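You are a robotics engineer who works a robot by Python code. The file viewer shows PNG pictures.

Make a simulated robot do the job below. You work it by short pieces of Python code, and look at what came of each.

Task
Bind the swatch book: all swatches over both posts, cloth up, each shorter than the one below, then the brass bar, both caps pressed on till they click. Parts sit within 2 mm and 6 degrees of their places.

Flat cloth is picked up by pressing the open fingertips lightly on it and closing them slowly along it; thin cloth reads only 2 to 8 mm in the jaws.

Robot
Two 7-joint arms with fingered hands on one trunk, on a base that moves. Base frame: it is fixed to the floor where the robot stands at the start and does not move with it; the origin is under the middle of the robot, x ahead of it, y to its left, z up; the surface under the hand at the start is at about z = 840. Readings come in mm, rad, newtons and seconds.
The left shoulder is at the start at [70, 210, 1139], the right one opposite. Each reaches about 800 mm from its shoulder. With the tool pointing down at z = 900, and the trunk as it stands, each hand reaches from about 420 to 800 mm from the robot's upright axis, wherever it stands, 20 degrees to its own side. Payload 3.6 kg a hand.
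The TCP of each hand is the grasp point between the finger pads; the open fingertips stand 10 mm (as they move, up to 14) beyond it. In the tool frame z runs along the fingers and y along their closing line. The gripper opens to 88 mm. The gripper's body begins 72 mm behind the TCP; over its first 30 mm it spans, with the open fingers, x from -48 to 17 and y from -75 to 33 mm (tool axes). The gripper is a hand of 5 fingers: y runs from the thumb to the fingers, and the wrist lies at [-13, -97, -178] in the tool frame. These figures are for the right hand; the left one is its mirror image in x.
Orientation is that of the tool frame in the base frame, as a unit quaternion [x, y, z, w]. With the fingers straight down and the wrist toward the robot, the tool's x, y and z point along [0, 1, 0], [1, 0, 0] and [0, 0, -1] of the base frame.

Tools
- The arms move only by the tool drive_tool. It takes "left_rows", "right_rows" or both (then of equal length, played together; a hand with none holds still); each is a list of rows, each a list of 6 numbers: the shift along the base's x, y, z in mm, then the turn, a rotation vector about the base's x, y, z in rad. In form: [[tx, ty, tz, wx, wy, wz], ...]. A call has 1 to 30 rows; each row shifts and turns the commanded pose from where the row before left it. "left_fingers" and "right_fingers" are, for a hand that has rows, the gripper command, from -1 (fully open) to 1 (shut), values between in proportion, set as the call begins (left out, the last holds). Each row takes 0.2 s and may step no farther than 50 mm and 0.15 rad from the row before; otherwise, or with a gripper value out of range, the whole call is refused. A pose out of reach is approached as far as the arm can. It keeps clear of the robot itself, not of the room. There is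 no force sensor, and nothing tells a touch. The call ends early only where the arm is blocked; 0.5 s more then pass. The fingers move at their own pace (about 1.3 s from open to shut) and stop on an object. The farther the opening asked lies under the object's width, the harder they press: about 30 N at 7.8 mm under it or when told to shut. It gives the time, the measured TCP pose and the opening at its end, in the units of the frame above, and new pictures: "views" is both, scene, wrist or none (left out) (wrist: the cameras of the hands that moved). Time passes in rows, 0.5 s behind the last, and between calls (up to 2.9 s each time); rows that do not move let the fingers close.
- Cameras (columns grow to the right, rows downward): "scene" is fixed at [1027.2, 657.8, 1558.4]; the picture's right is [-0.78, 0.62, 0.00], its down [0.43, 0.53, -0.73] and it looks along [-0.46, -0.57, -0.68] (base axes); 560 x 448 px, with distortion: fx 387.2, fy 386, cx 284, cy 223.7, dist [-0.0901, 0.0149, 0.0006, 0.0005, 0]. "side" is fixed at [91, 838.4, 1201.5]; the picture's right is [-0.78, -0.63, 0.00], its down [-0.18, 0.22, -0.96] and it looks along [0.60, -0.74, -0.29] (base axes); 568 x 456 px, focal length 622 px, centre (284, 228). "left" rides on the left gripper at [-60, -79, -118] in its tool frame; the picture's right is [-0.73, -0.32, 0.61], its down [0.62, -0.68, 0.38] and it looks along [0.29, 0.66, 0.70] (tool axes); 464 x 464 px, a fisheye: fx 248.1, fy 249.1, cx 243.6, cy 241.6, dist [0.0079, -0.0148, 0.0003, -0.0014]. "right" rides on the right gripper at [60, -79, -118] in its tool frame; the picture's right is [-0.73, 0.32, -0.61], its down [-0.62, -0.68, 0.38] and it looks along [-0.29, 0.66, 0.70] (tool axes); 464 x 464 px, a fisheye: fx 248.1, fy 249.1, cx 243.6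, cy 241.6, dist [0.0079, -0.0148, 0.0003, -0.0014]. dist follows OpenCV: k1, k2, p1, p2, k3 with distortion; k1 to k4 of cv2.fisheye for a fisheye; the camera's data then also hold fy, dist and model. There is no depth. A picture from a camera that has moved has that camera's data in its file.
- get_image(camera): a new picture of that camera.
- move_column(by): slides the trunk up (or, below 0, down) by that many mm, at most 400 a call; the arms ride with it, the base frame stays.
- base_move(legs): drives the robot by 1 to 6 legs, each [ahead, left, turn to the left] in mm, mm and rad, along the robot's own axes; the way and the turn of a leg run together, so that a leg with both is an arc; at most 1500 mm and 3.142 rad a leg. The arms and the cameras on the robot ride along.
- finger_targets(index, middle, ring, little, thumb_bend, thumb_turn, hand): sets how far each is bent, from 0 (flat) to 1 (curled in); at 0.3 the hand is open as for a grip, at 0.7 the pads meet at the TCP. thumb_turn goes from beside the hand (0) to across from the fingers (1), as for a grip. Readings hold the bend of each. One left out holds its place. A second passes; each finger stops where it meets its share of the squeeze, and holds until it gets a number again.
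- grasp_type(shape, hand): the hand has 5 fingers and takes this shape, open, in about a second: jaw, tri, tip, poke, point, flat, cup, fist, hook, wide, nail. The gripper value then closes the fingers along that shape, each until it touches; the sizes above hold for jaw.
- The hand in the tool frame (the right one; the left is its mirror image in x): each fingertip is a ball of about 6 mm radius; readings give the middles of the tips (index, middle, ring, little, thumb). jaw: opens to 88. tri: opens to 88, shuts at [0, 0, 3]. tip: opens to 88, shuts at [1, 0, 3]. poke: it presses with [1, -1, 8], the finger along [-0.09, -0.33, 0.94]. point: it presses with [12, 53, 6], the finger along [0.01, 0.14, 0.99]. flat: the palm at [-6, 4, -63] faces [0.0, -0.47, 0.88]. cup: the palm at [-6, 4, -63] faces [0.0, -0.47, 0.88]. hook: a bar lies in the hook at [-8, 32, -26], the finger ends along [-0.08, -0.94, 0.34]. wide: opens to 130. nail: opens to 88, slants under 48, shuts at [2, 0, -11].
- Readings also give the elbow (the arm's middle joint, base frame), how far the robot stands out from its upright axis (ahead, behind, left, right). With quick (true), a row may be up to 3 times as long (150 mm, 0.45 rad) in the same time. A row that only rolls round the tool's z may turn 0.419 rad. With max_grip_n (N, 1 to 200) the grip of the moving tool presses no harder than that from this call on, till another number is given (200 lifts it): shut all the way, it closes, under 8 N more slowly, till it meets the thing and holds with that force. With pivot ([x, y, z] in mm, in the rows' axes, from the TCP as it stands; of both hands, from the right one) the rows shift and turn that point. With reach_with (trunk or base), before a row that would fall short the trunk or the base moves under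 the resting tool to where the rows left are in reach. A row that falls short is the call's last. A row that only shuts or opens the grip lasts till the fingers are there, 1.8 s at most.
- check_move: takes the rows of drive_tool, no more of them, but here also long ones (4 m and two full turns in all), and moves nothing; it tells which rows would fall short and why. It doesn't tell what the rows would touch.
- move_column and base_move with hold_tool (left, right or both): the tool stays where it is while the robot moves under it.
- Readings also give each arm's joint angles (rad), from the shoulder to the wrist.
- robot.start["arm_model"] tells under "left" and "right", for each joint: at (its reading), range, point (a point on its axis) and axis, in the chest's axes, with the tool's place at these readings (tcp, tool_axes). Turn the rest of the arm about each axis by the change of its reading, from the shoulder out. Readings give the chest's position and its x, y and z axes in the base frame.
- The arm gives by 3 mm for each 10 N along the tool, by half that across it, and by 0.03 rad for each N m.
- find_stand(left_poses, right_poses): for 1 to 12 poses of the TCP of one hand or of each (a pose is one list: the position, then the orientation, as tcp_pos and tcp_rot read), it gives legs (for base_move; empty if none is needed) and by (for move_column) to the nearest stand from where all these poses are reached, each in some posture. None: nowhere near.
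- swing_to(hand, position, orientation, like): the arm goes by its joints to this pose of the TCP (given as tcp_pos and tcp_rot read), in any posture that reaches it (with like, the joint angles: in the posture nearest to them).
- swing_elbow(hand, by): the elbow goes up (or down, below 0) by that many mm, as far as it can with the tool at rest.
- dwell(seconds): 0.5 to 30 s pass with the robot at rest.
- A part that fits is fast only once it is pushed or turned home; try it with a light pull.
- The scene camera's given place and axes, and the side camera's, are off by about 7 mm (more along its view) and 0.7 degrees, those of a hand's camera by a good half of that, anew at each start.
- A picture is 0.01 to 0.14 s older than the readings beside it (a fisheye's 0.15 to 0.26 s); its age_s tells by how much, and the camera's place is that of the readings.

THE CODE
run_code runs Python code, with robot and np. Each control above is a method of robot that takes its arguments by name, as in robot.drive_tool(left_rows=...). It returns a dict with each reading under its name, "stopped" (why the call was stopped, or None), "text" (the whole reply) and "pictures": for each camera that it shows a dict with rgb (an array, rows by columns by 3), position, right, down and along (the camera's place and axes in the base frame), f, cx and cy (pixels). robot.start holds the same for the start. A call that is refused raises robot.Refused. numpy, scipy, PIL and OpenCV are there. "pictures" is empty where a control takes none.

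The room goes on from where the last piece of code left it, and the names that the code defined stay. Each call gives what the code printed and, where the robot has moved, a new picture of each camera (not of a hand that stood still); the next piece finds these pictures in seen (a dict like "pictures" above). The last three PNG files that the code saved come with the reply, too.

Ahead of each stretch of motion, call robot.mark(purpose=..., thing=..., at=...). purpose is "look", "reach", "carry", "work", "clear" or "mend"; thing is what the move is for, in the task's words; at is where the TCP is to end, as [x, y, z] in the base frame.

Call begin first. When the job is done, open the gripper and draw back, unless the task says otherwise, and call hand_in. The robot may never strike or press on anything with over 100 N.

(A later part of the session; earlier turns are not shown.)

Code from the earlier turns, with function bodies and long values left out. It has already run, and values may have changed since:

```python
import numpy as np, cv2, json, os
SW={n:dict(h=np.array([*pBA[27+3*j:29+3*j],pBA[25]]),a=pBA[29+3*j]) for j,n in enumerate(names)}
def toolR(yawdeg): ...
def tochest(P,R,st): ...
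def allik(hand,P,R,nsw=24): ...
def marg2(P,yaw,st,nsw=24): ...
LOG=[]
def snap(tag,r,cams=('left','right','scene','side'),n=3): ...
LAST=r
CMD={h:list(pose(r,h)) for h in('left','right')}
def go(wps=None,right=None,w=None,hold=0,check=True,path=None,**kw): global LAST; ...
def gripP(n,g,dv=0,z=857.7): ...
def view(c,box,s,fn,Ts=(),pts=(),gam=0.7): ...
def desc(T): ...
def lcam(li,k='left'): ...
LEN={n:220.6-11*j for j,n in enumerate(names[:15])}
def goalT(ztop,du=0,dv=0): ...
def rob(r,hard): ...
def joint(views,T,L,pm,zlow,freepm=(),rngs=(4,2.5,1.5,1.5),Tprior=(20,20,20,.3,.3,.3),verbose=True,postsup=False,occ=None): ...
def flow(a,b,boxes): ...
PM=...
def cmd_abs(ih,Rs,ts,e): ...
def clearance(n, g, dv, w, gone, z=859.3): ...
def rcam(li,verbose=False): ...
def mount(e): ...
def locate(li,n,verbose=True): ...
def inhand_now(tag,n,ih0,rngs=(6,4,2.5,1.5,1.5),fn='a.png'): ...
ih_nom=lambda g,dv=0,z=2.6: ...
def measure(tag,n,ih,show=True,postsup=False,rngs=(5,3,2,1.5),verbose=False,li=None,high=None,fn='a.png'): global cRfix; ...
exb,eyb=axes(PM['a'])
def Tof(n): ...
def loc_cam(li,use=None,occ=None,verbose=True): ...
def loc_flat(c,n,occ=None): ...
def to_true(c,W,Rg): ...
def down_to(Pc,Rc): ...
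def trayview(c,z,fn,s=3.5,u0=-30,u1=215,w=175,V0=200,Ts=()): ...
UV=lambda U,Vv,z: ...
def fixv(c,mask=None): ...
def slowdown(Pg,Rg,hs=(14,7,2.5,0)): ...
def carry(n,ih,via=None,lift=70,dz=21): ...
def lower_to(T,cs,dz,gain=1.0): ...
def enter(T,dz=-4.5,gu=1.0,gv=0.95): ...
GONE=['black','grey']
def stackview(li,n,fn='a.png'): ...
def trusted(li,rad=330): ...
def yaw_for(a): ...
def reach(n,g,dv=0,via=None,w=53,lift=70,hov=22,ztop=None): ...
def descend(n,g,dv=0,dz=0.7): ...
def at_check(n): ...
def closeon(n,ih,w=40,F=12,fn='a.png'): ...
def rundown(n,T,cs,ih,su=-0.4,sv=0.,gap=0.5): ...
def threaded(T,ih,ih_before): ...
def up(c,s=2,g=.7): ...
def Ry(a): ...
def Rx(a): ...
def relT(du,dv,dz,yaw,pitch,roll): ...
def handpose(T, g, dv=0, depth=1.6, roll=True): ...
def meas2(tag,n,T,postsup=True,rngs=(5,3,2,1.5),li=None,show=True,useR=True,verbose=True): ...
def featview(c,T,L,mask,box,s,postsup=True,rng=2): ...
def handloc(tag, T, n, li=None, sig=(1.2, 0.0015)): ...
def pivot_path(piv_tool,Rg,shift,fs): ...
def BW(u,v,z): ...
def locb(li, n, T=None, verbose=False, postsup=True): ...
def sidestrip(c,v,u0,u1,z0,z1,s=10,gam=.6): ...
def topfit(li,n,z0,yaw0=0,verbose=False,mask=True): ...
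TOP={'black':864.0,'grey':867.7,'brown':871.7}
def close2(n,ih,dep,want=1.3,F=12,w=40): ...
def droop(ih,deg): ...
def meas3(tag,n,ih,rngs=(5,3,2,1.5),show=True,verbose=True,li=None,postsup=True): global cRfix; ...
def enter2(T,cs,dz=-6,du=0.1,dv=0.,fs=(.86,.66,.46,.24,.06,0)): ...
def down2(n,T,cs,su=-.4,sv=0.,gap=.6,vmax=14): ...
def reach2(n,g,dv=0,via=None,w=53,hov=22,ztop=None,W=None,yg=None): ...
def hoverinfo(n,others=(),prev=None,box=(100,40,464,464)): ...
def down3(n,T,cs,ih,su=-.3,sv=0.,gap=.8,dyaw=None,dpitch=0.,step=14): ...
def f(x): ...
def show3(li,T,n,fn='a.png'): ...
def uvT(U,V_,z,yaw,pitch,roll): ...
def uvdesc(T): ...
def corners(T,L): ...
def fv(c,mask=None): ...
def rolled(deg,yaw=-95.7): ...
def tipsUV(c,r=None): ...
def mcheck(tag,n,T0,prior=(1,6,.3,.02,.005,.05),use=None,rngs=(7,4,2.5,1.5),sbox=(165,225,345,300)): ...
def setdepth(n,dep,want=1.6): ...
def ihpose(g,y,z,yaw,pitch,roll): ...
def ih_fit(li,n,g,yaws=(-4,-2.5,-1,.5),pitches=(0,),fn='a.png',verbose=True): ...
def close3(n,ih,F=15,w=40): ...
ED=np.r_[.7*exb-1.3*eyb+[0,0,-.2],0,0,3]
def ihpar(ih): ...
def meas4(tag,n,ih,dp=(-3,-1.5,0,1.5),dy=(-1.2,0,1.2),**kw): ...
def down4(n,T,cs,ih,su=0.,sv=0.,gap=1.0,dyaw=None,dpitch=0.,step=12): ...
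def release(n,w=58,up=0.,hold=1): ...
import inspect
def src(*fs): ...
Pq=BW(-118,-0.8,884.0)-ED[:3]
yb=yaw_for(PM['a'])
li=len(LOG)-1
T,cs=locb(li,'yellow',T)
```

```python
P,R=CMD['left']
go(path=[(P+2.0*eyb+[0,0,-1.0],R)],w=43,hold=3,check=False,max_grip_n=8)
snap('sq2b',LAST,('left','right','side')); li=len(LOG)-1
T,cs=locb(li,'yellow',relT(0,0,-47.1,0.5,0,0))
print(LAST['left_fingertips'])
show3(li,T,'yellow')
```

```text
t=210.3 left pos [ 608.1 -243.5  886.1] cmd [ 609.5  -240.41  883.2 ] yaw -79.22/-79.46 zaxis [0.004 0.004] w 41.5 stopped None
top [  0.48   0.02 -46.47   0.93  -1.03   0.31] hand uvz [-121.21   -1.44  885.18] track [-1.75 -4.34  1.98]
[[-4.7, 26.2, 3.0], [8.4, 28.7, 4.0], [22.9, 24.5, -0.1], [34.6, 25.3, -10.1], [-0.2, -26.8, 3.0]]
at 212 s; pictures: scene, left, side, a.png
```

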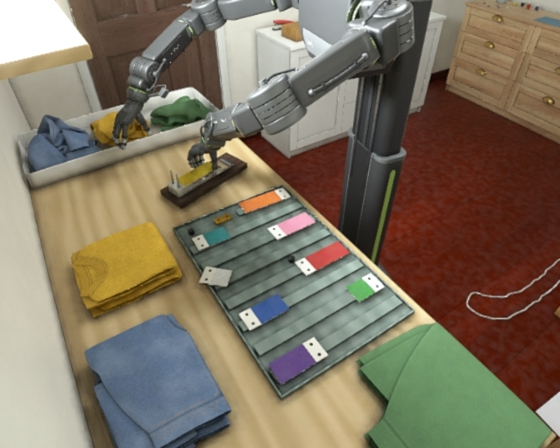

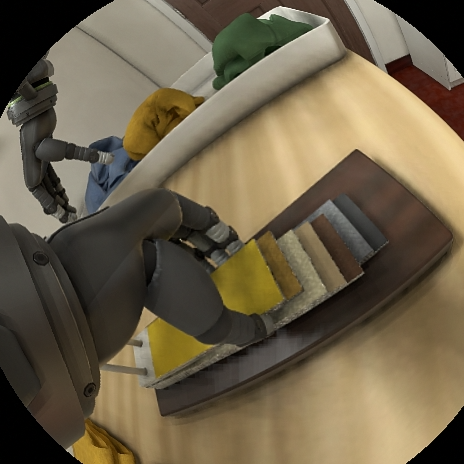

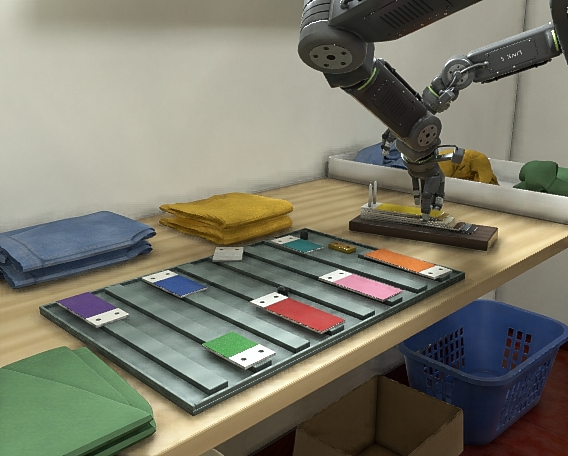

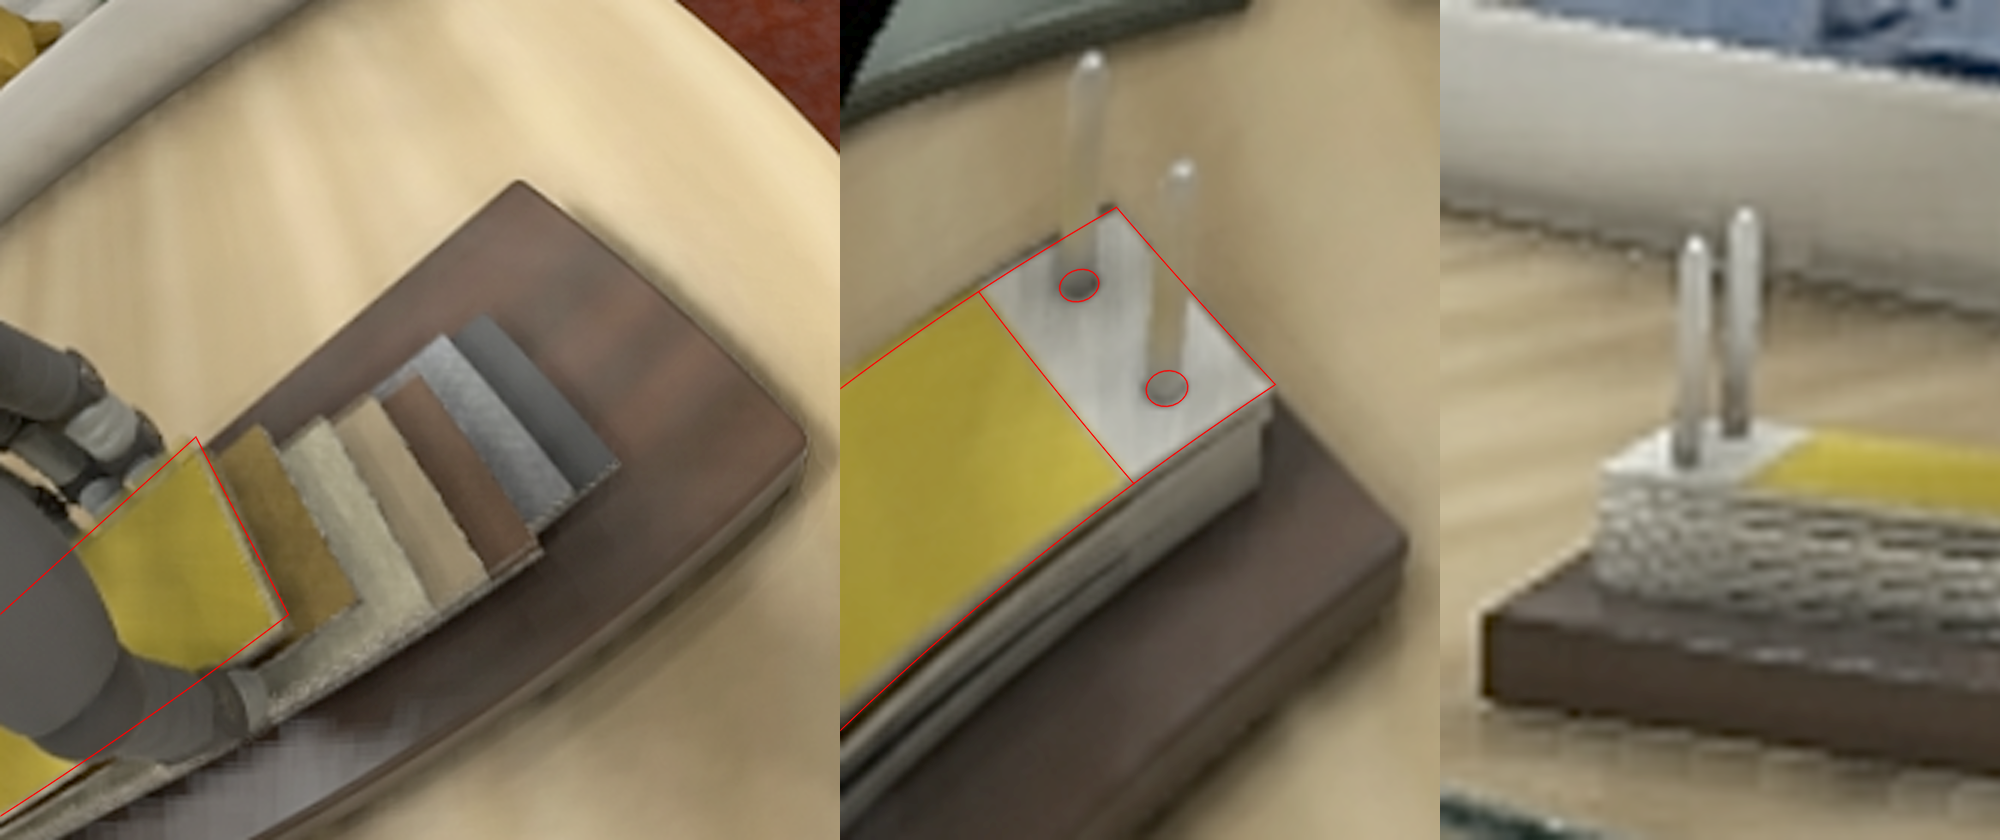

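```python
go([],w=66,hold=1,check=False)
snap('sq2c',LAST,('left','right','side')); li=len(LOG)-1
T,cs=locb(li,'yellow',relT(0,0,-47.1,0.5,0,0))
show3(li,T,'yellow')
c=cs[0]
view(c,(215,170,420,375),7,'b.png',[(goalT(TOP[m]),LEN[m]) for m in GONE])
```

```text
t=214.1 left pos [ 606.5 -243.5  884.3] cmd [ 609.5  -240.41  883.2 ] yaw -79.22/-79.46 zaxis [0.002 0.004] w 66.4 stopped None
top [  0.04  -0.21 -47.29   0.34  -0.09  -0.01] hand uvz [-120.55   -0.59  883.71] track [-1.25 -3.38  0.51]
at 214 s; pictures: scene, left, side, a.png, b.png
```

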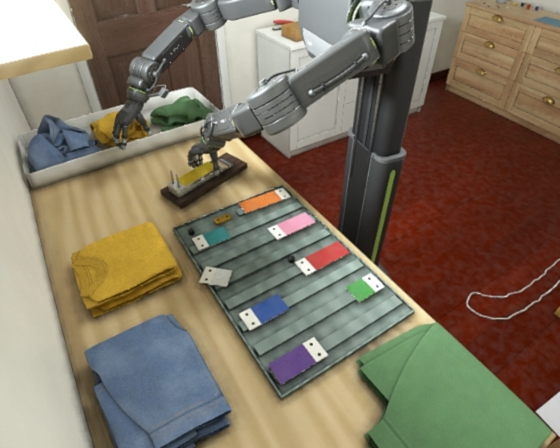

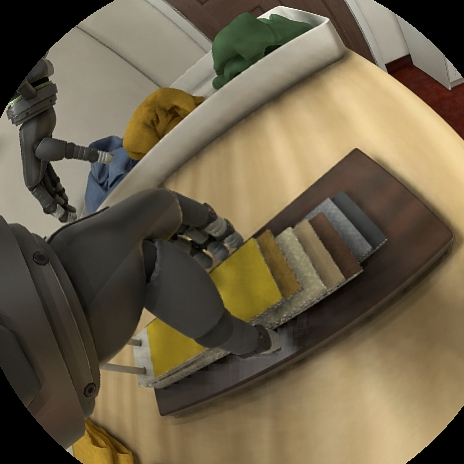

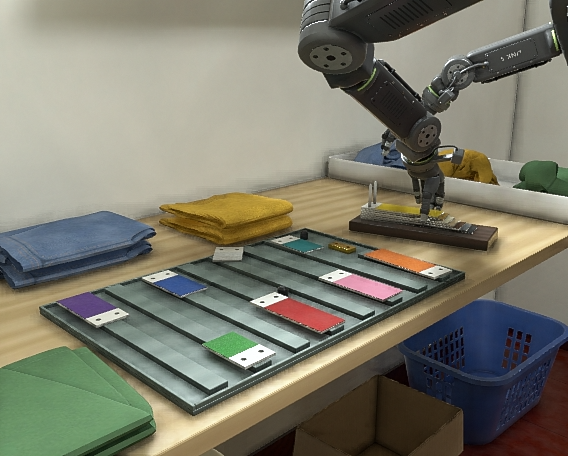

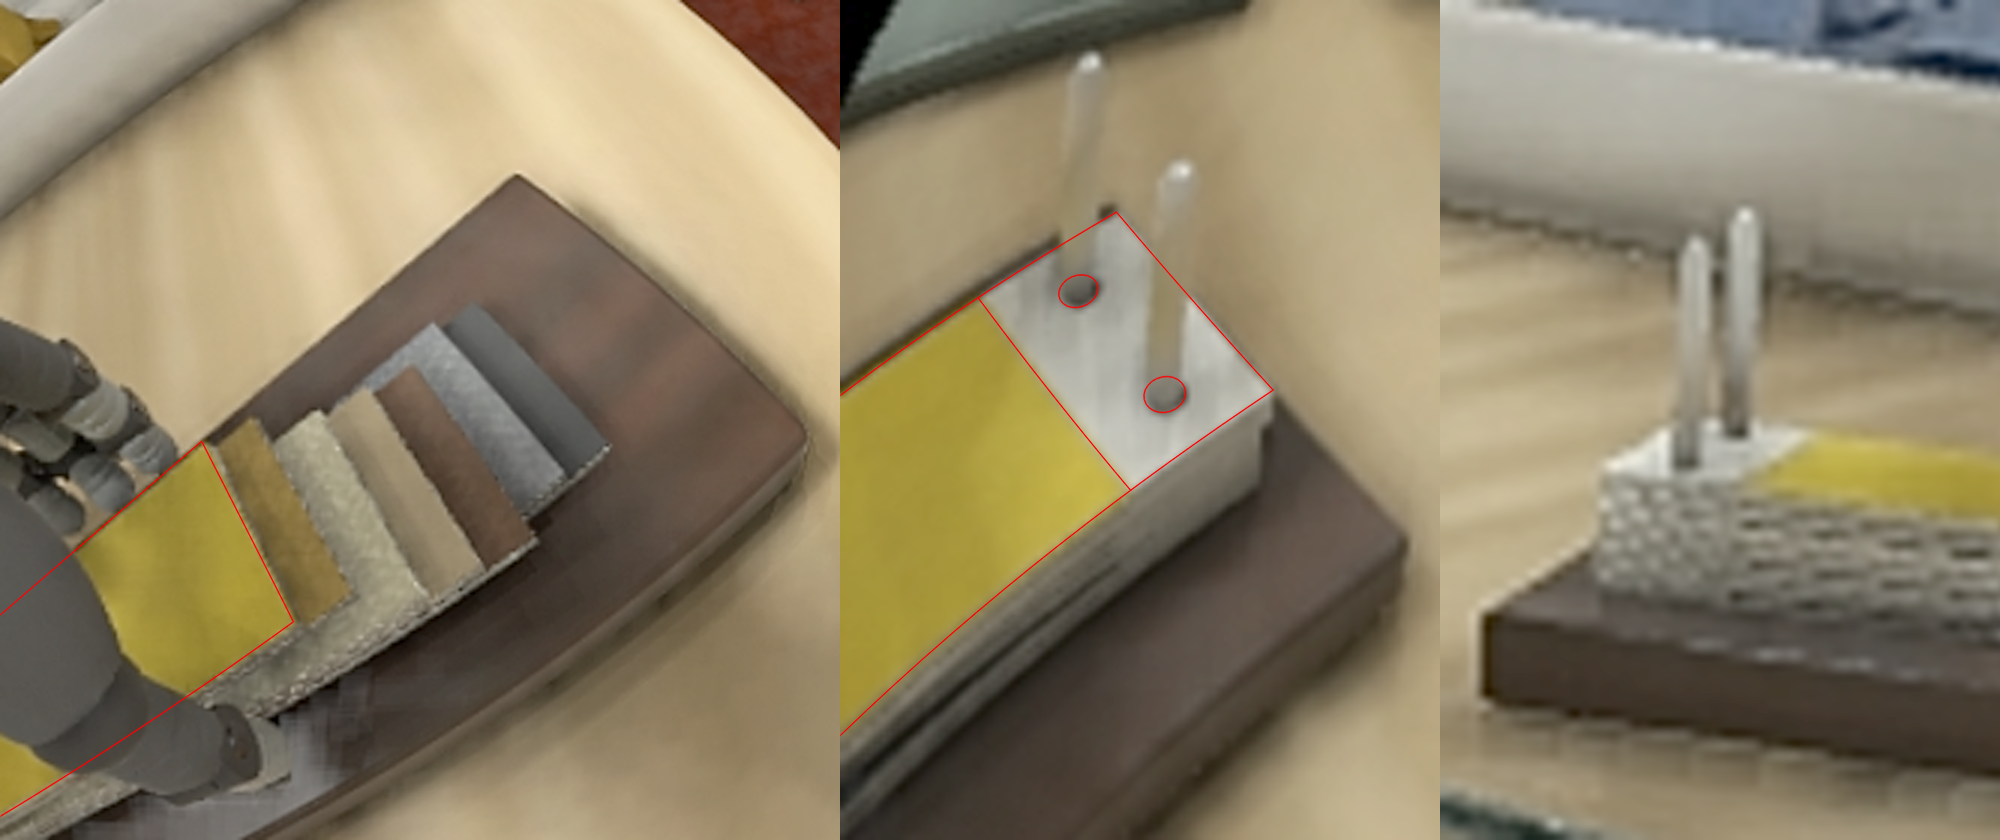

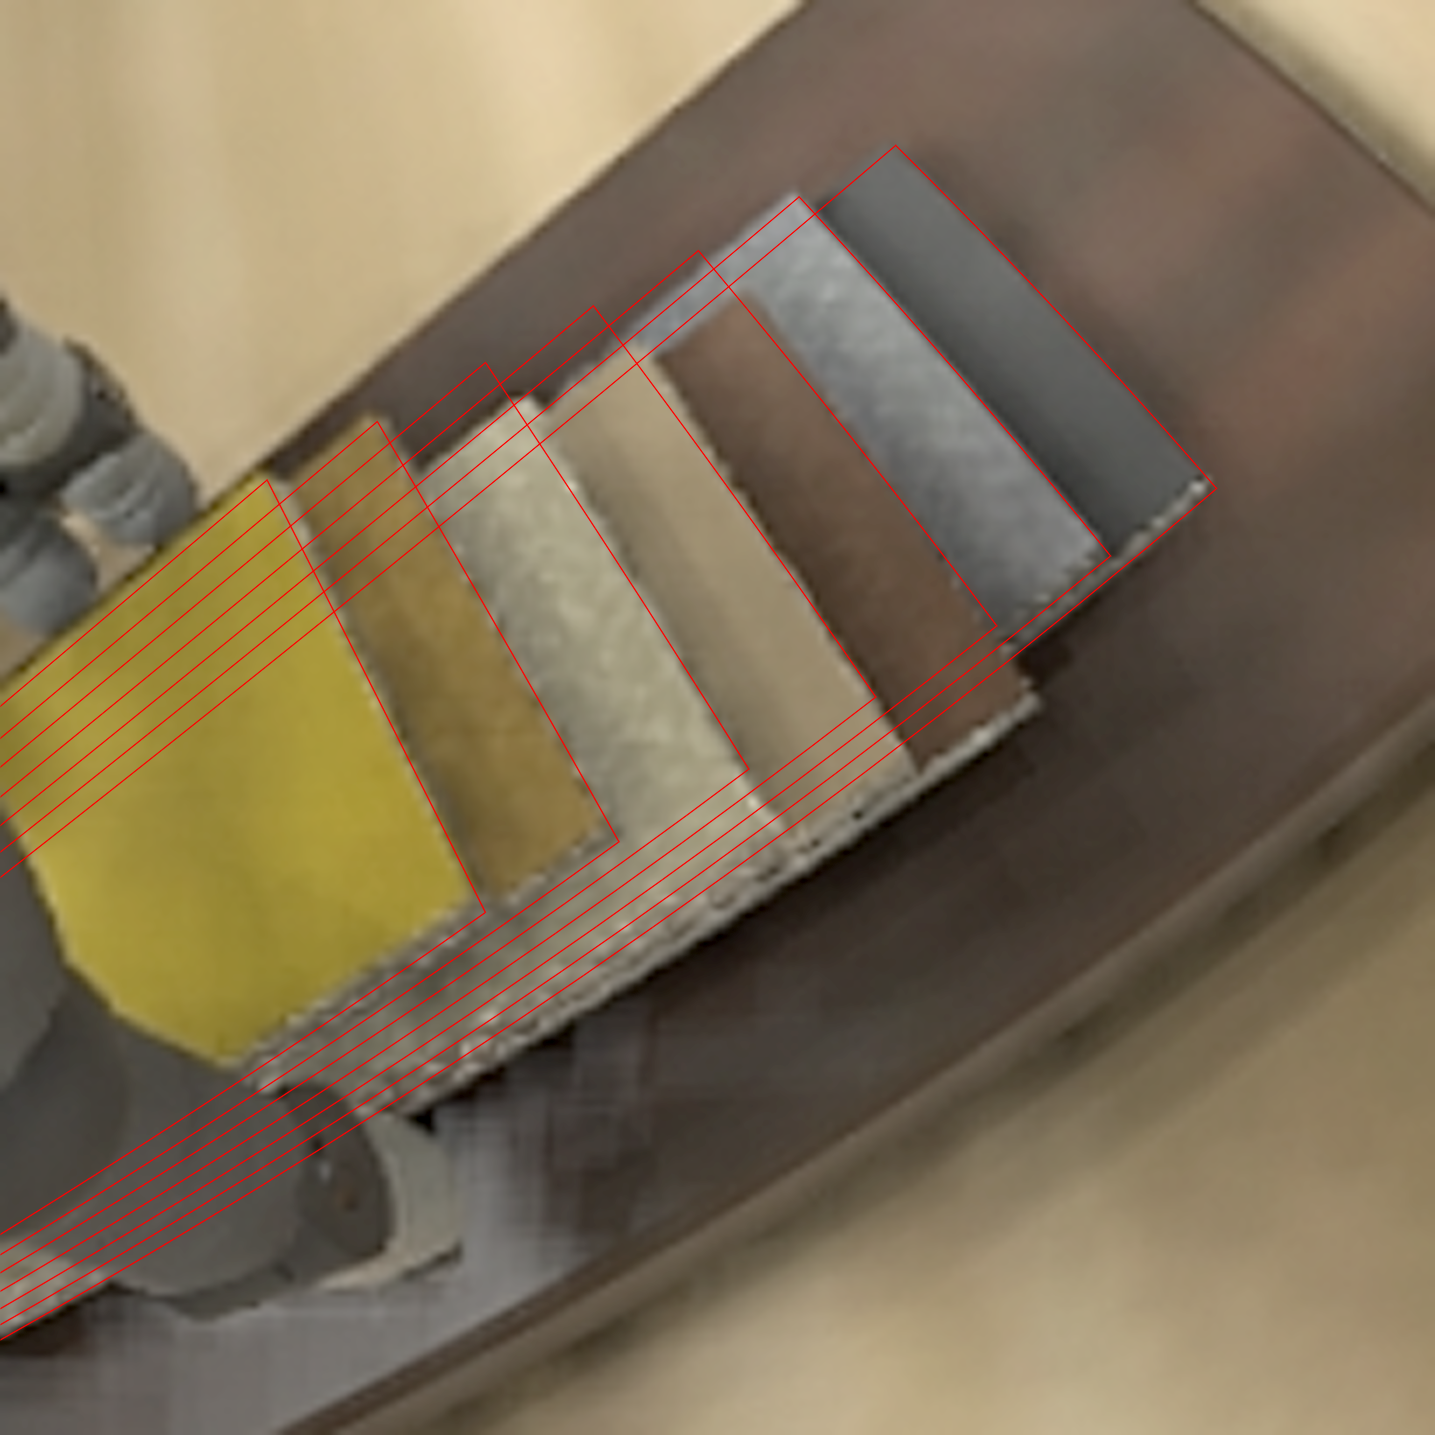

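```python
P,R=CMD['left']
Pq=P+[0,0,-8.5]+0.4*eyb
robot.mark(purpose='mend',thing='square the swatches on the posts',at=[float(v) for v in Pq])
go(path=[(P+(Pq-P)*f,R) for f in (.4,.8,1)])
go([],w=49,hold=1,check=False,max_grip_n=5)
snap('sq2d',LAST,('left','right','side')); li=len(LOG)-1
T,cs=locb(li,'yellow',relT(0,0,-47.1,1.,0,0))
print(LAST['left_fingertips'])
show3(li,T,'yellow')
c=cs[0]
view(c,(215,170,420,375),7,'b.png',[(goalT(TOP[m]),LEN[m]) for m in GONE])
```

```text
t=215.1 left pos [ 608.1 -241.4  876.8] cmd [ 609.42 -240.02  874.7 ] yaw -79.22/-79.46 zaxis [0.002 0.004] w 66.5 stopped None
t=216.4 left pos [ 608.1 -241.5  876.9] cmd [ 609.42 -240.02  874.7 ] yaw -79.22/-79.46 zaxis [0.002 0.004] w 50.2 stopped None
top [  0.25   0.02 -47.57   1.3   -0.13   0.06] hand uvz [-119.54   -0.47  876.05] track [-0.21 -3.46  1.35]
[[-5.3, 32.6, 4.0], [9.4, 29.3, 3.2], [23.1, 31.1, -0.5], [36.0, 32.6, -9.9], [0.0, -31.6, 2.9]]
at 217 s; pictures: scene, left, side, a.png, b.png
```

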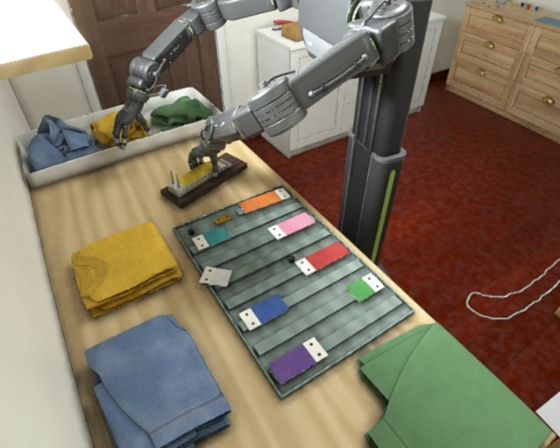

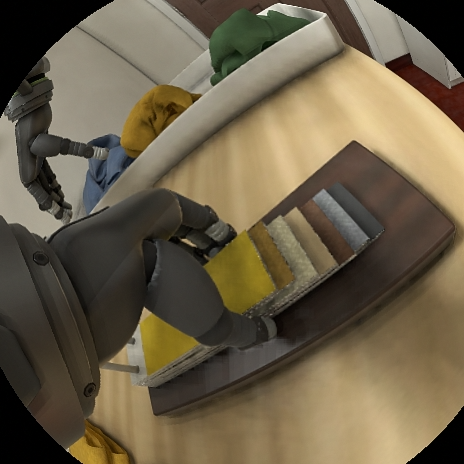

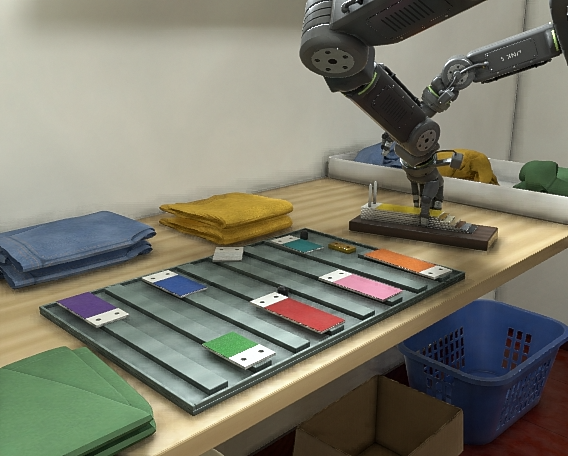

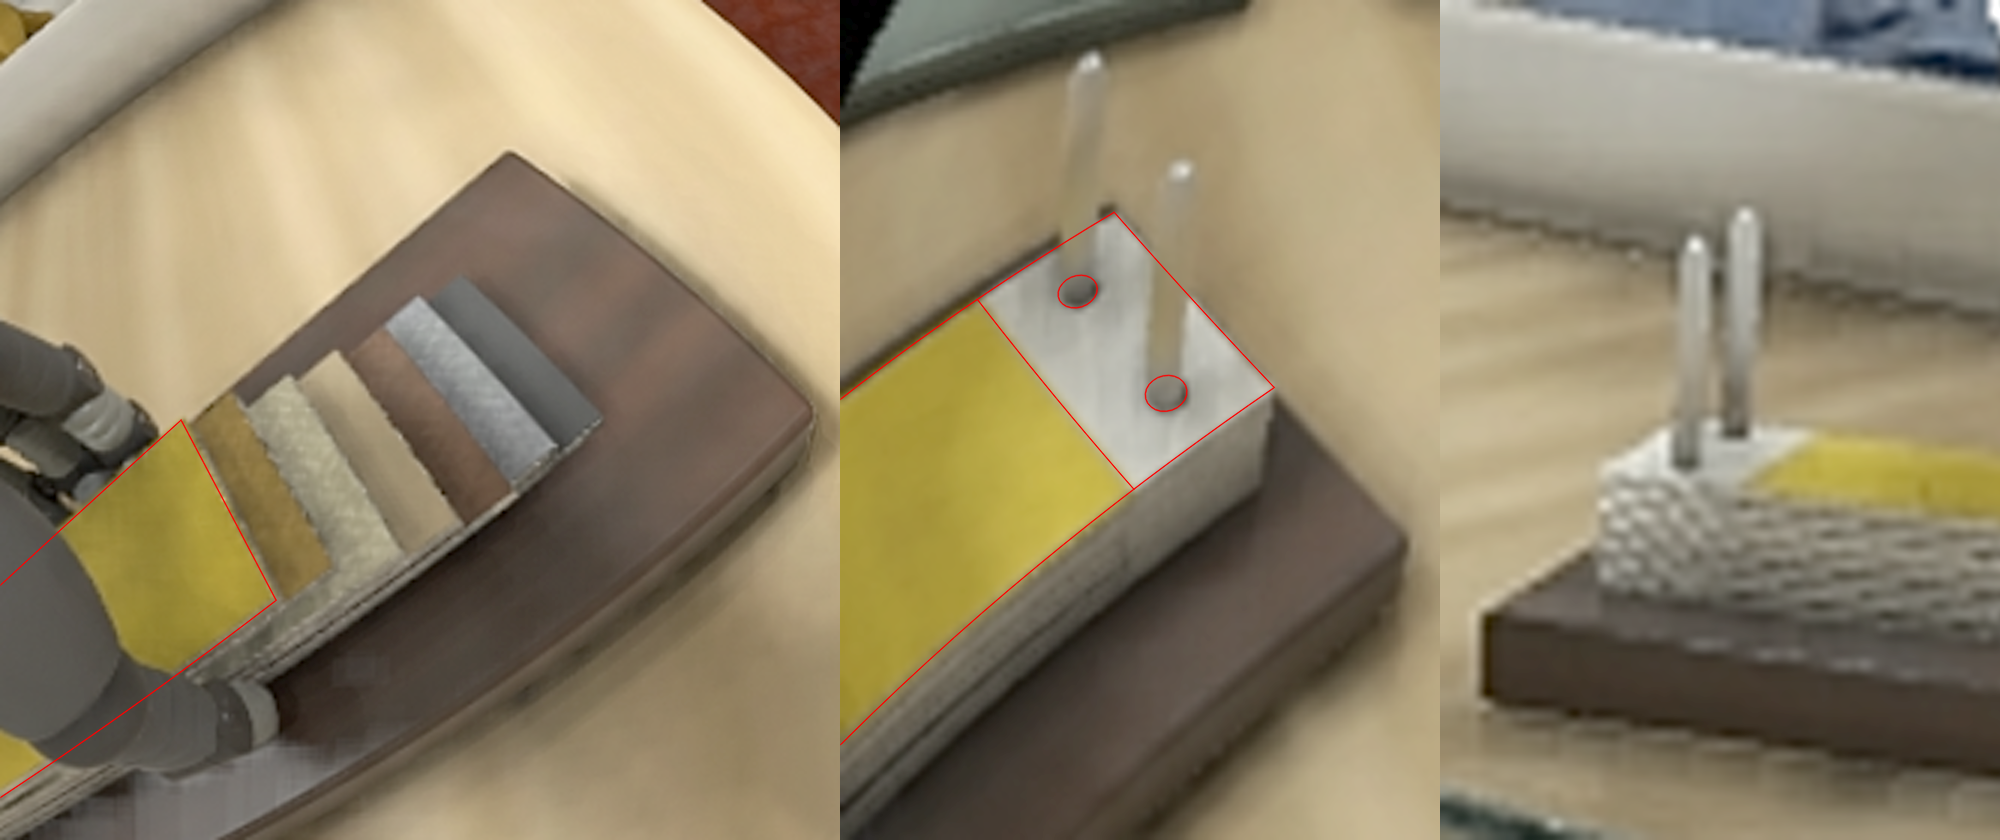

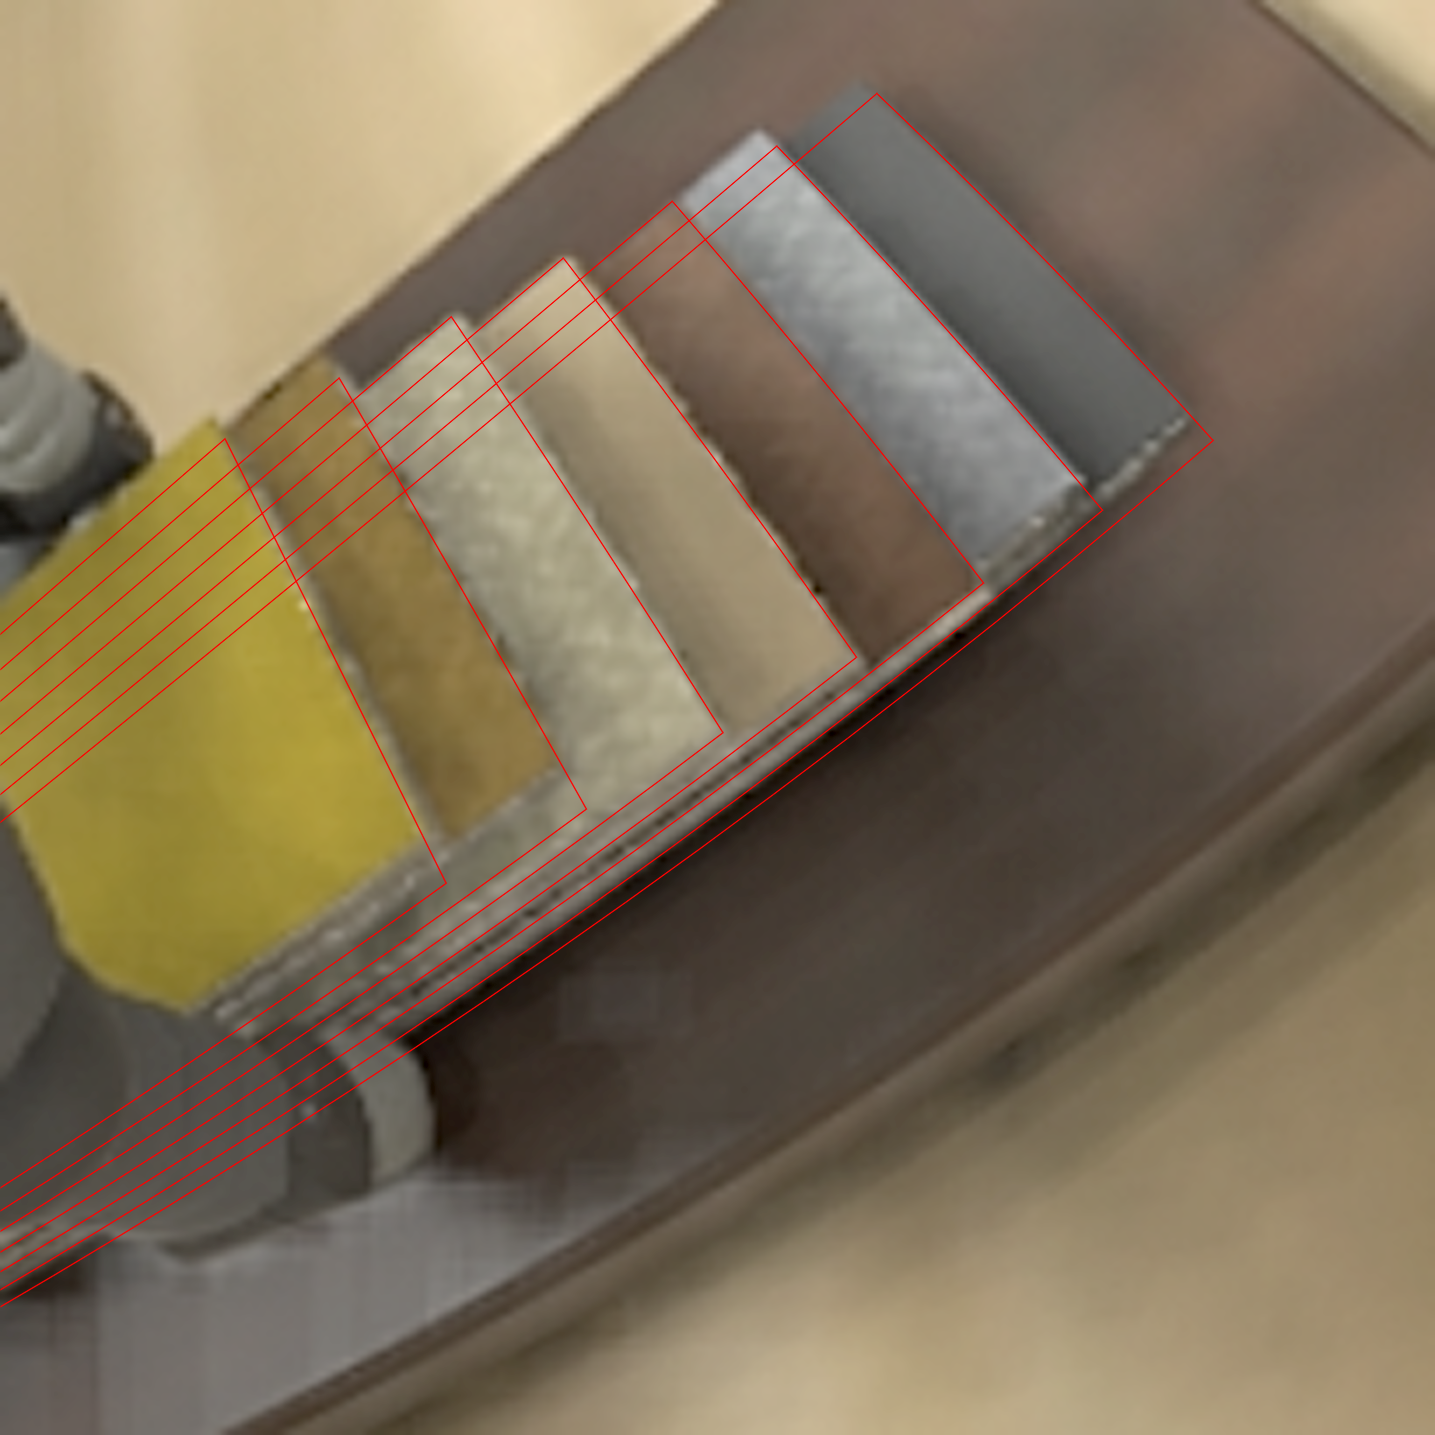

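```python
P,R=CMD['left']
Pq=P+[0,0,12]+1.2*eyb
go(path=[(P,R)]+[(P+(Pq-P)*f,R) for f in (.35,.8,1)],w=62)
snap('sq2e0',LAST,('left','right')); li=len(LOG)-1
T,cs=locb(li,'yellow',relT(0,0,-47.1,1.3,0,0))
view(cs[0],(215,170,420,375),7,'b.png',[(goalT(TOP[m]),LEN[m]) for m in GONE])
```

```text
t=218.2 left pos [ 609.9 -240.3  888.6] cmd [ 609.2  -238.84  886.7 ] yaw -79.22/-79.46 zaxis [0.002 0.004] w 63.4 stopped None
top [  0.2   -0.13 -47.43   1.09  -0.17  -0.08] hand uvz [-118.63    1.74  887.44] track [ 0.5  -2.31  0.74]
at 218 s; pictures: scene, left, side, b.png
```

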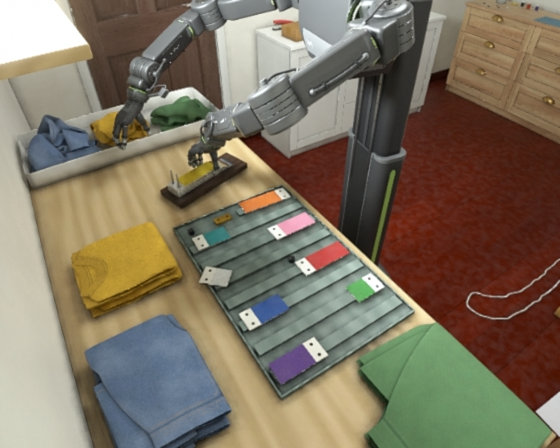

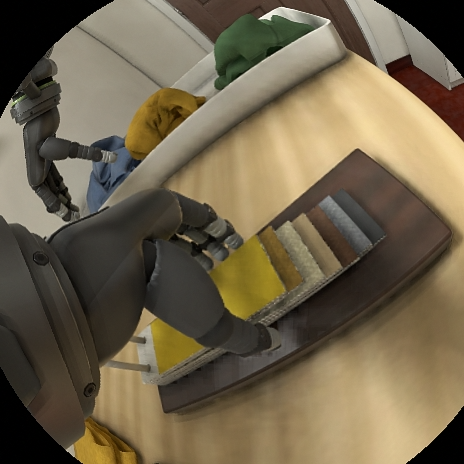

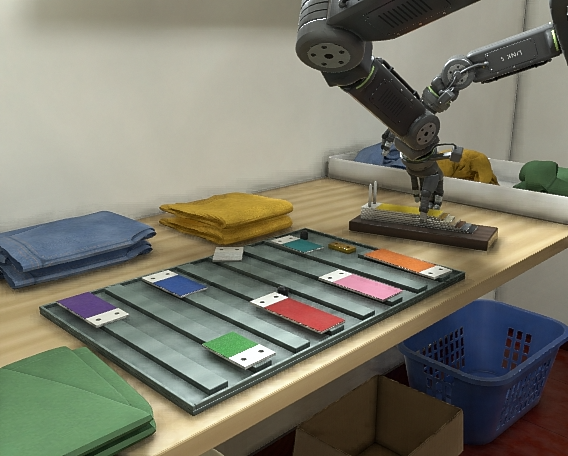

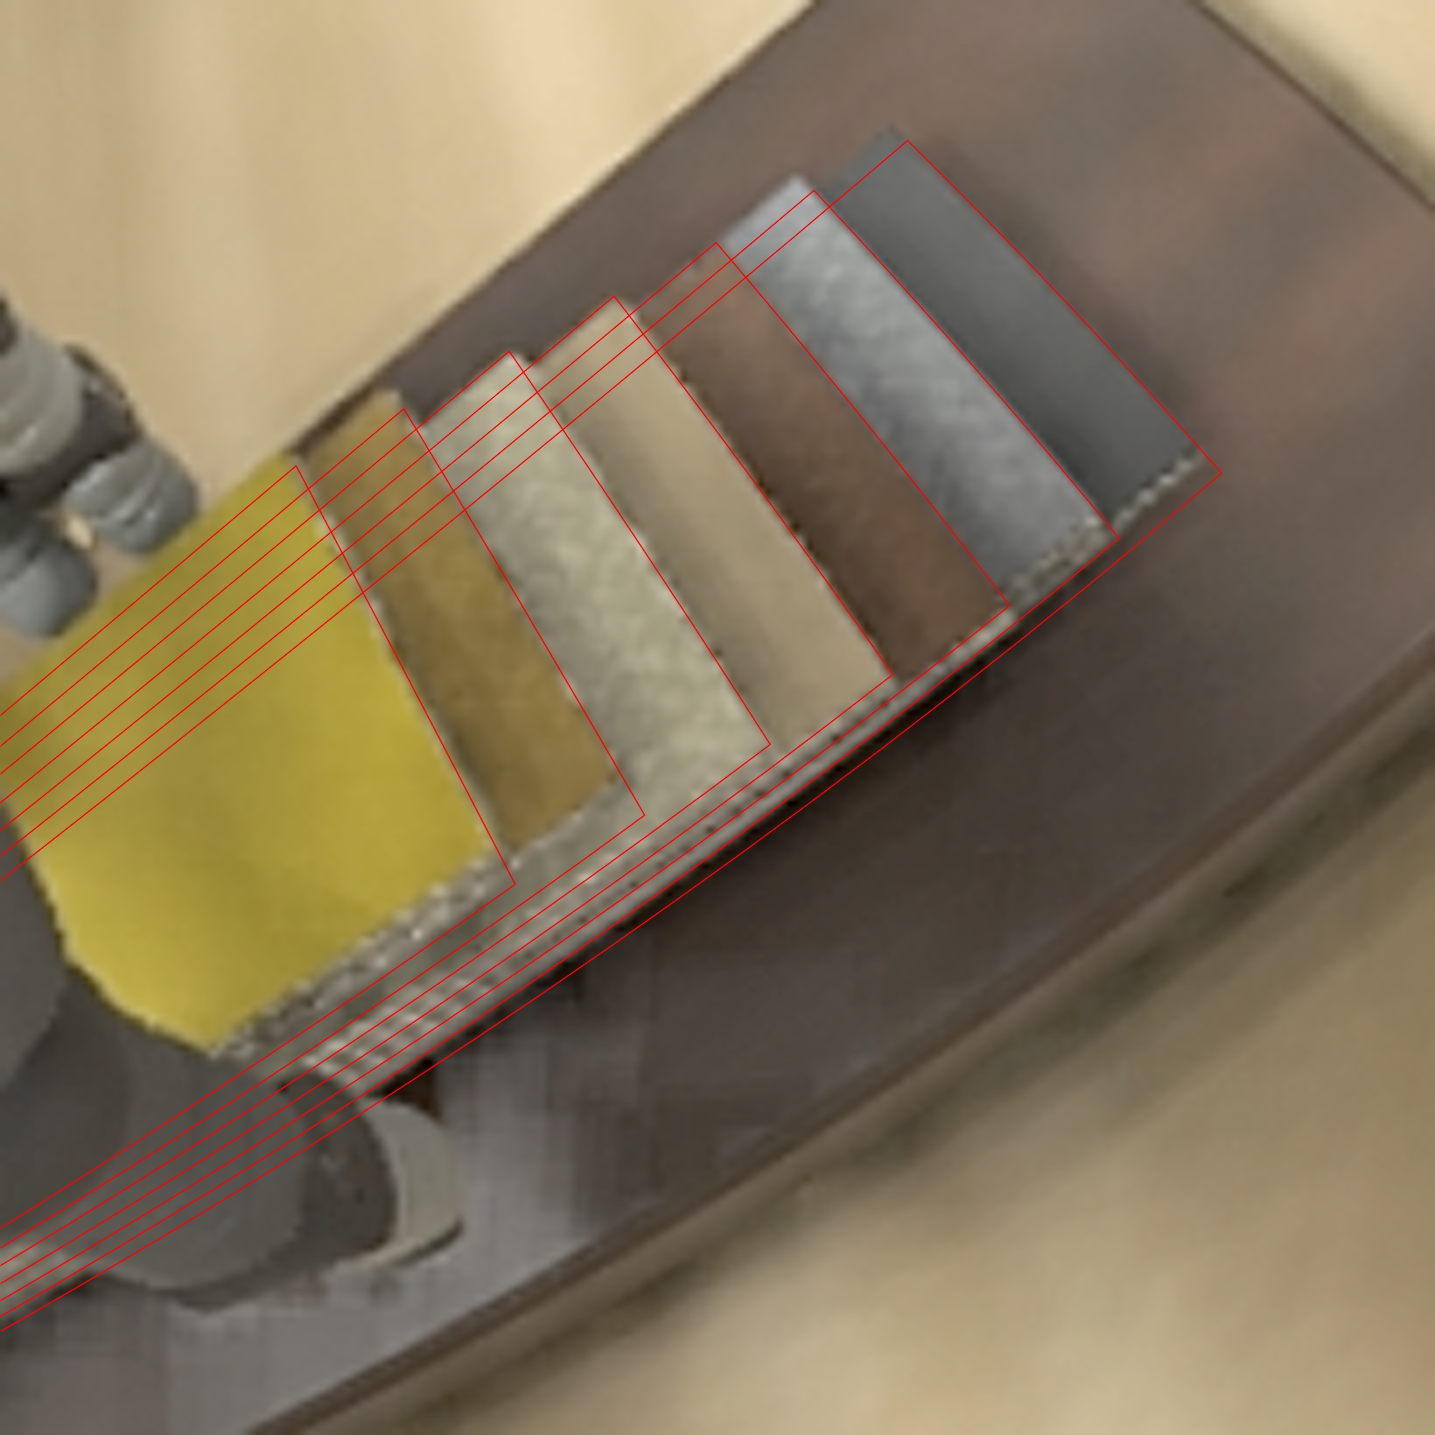

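```python
go([],w=51,hold=1,check=False)
snap('sq2e',LAST,('left','right','side')); li=len(LOG)-1
T,cs=locb(li,'yellow',relT(0,0,-47.1,.2,0,0)); print(LAST['left_fingertips'])
view(cs[0],(215,170,420,375),7,'b.png',[(goalT(TOP[m]),LEN[m]) for m in GONE])
```

```text
t=219.3 left pos [ 609.6 -240.3  888.6] cmd [ 609.2  -238.84  886.7 ] yaw -79.22/-79.46 zaxis [0.002 0.004] w 51.5 stopped None
top [ -0.04  -0.34 -46.94  -0.53  -0.22   0.03] hand uvz [-118.96    2.47  888.29] track [ 0.04 -1.65  1.59]
[[-5.0, 33.1, 4.1], [9.3, 30.9, 3.1], [23.0, 31.6, 0.1], [35.6, 30.7, -9.2], [-0.1, -31.0, 3.0]]
at 219 s; pictures: scene, left, side, b.png
```

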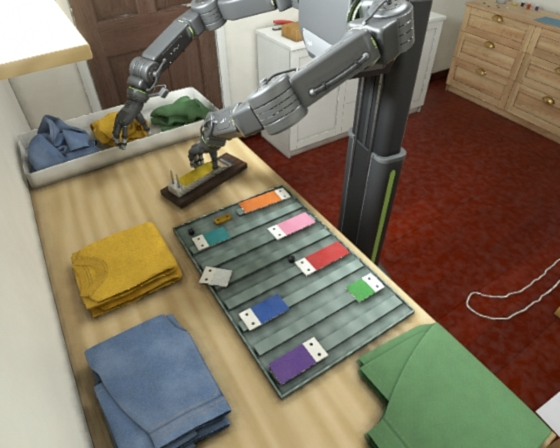

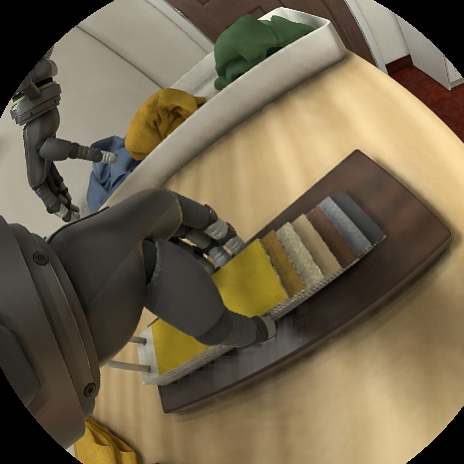

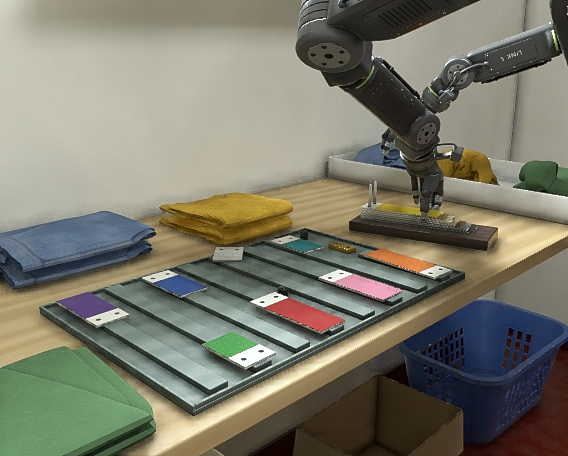

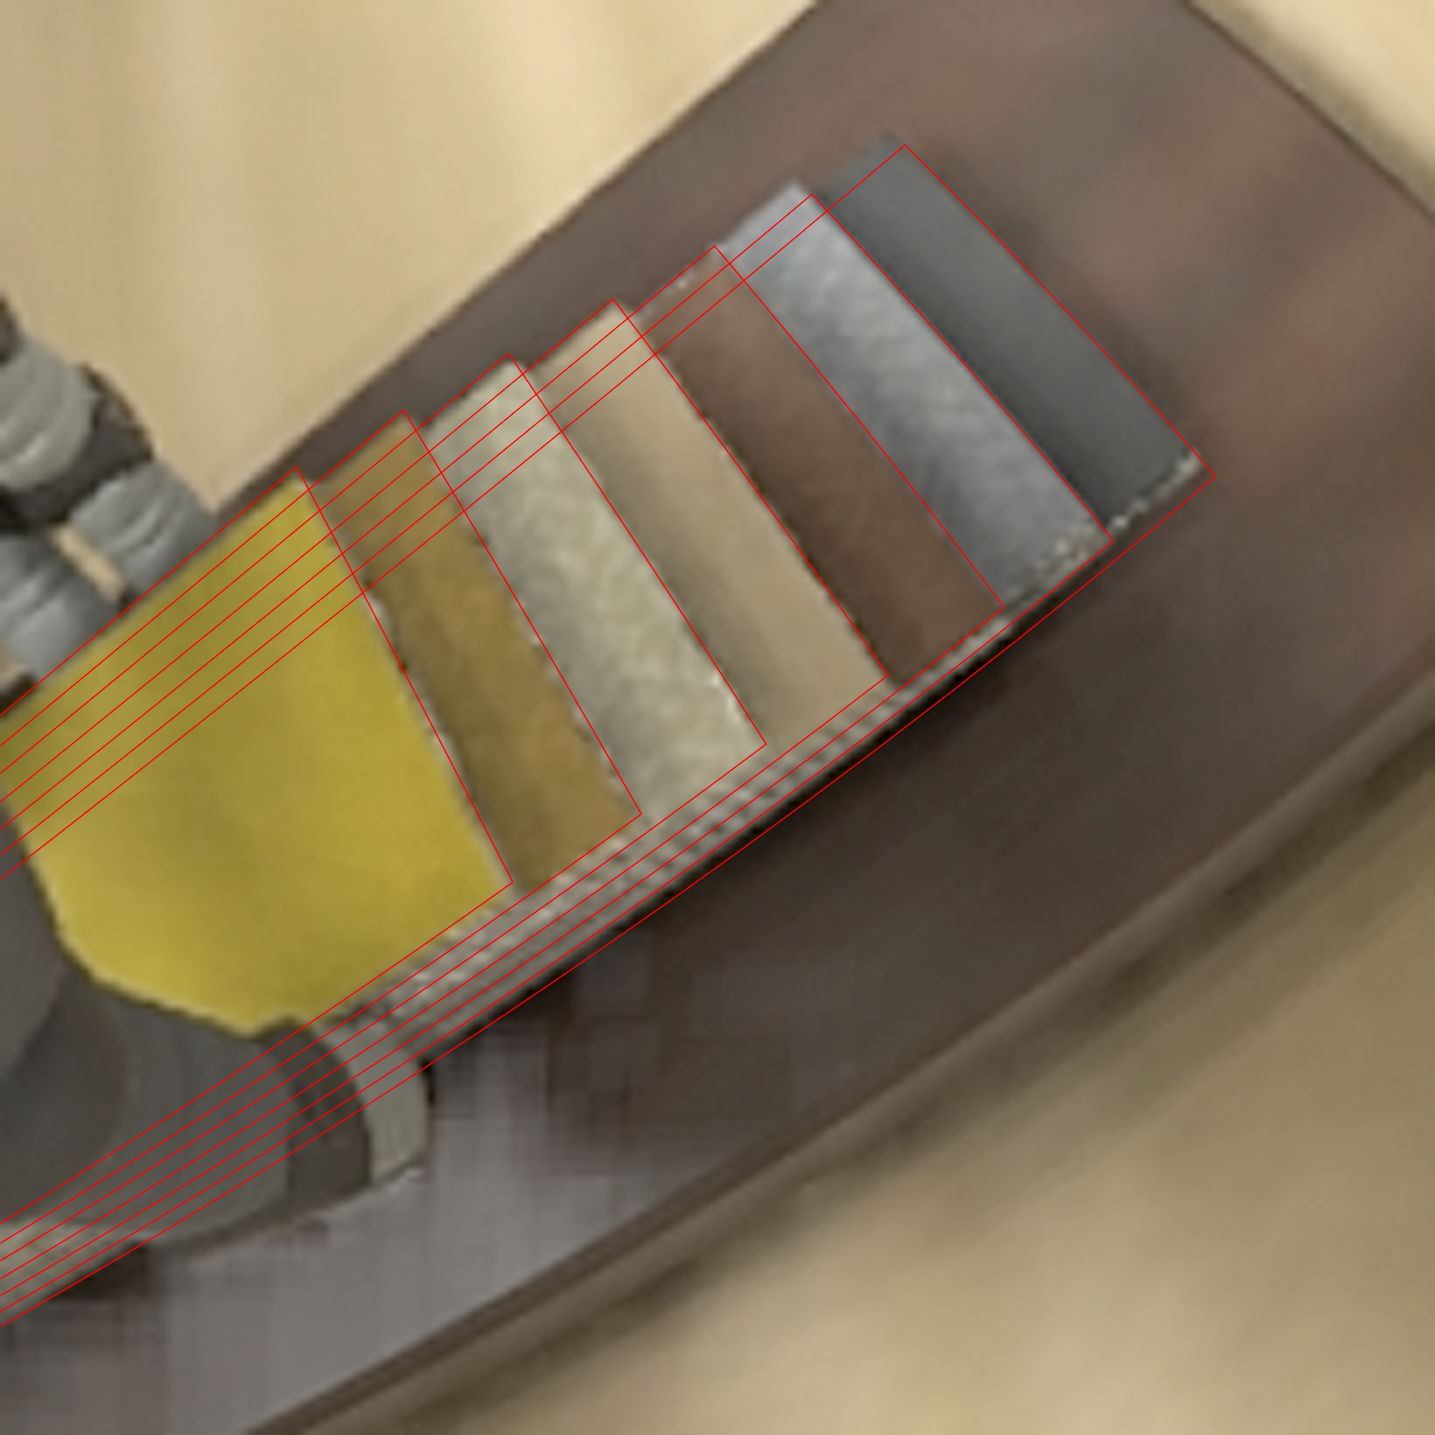

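```python
Wo=gripP('orange',26); yo=yaw_for(SW['orange']['a']); print(Wo,yo)
Wb=BW(-26,0,895); yb=yaw_for(PM['a'])
PR=np.array([754,-404,964.])
def margR(P,yaw,st):
    o=allik('right',*tochest(P,toolR(yaw),st),24)
    o=[x for x in o if x[0][1]<1.57 and x[0][5]>0 and x[0][2]<0]
    if not o: return -1,0
    b=max(o,key=lambda x:x[1]); return b[1],b[3]
print('now',marg2(Wo,yo,(185,-57,-15,180)),marg2(Wb,yb,(185,-57,-15,180)),margR(PR,15,(185,-57,-15,180)))
import time; t0=time.time(); out=[]
for h in (-15,0,15):
    for x in (60,100,140,185):
        for y in (-57,-130,-200,-270):
            st=(x,y,h,180); a=marg2(Wo,yo,st); 
            if a[0]<0: continue
            b=marg2(Wb,yb,st); b2=marg2(Wb+[0,0,70],yb,st); r=margR(PR,15,st)
            print(st,np.round(a,2),np.round(b,2),np.round(b2,2),np.round(r,2))
print(time.time()-t0)
```

```text
[514.794 -32.551 857.7  ] 79.71160830572671
now (-1, 0) (np.float64(0.6928946394858362), np.float64(527.491685224312)) (np.float64(0.1842760056880075), np.float64(524.5993761465592))
(60, -200, 0, 180) [  0.05 474.84] [-1  0] [-1  0] [  0.17 563.54]
(60, -270, 0, 180) [  0.05 459.74] [-1  0] [  0.39 596.82] [  0.42 564.05]
(100, -270, 0, 180) [  0.03 429.6 ] [  0.59 585.01] [  0.57 559.05] [  0.64 526.36]
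(60, -270, 15, 180) [  0.1  506.24] [-1  0] [-1  0] [  0.64 513.7 ]
(100, -270, 15, 180) [  0.06 474.28] [-1  0] [-1  0] [  0.56 476.41]
(140, -270, 15, 180) [  0.01 443.62] [-1  0] [-1  0] [  0.44 439.59]
0.9863133430480957
at 219 s; pictures: none, as the robot has not moved
```

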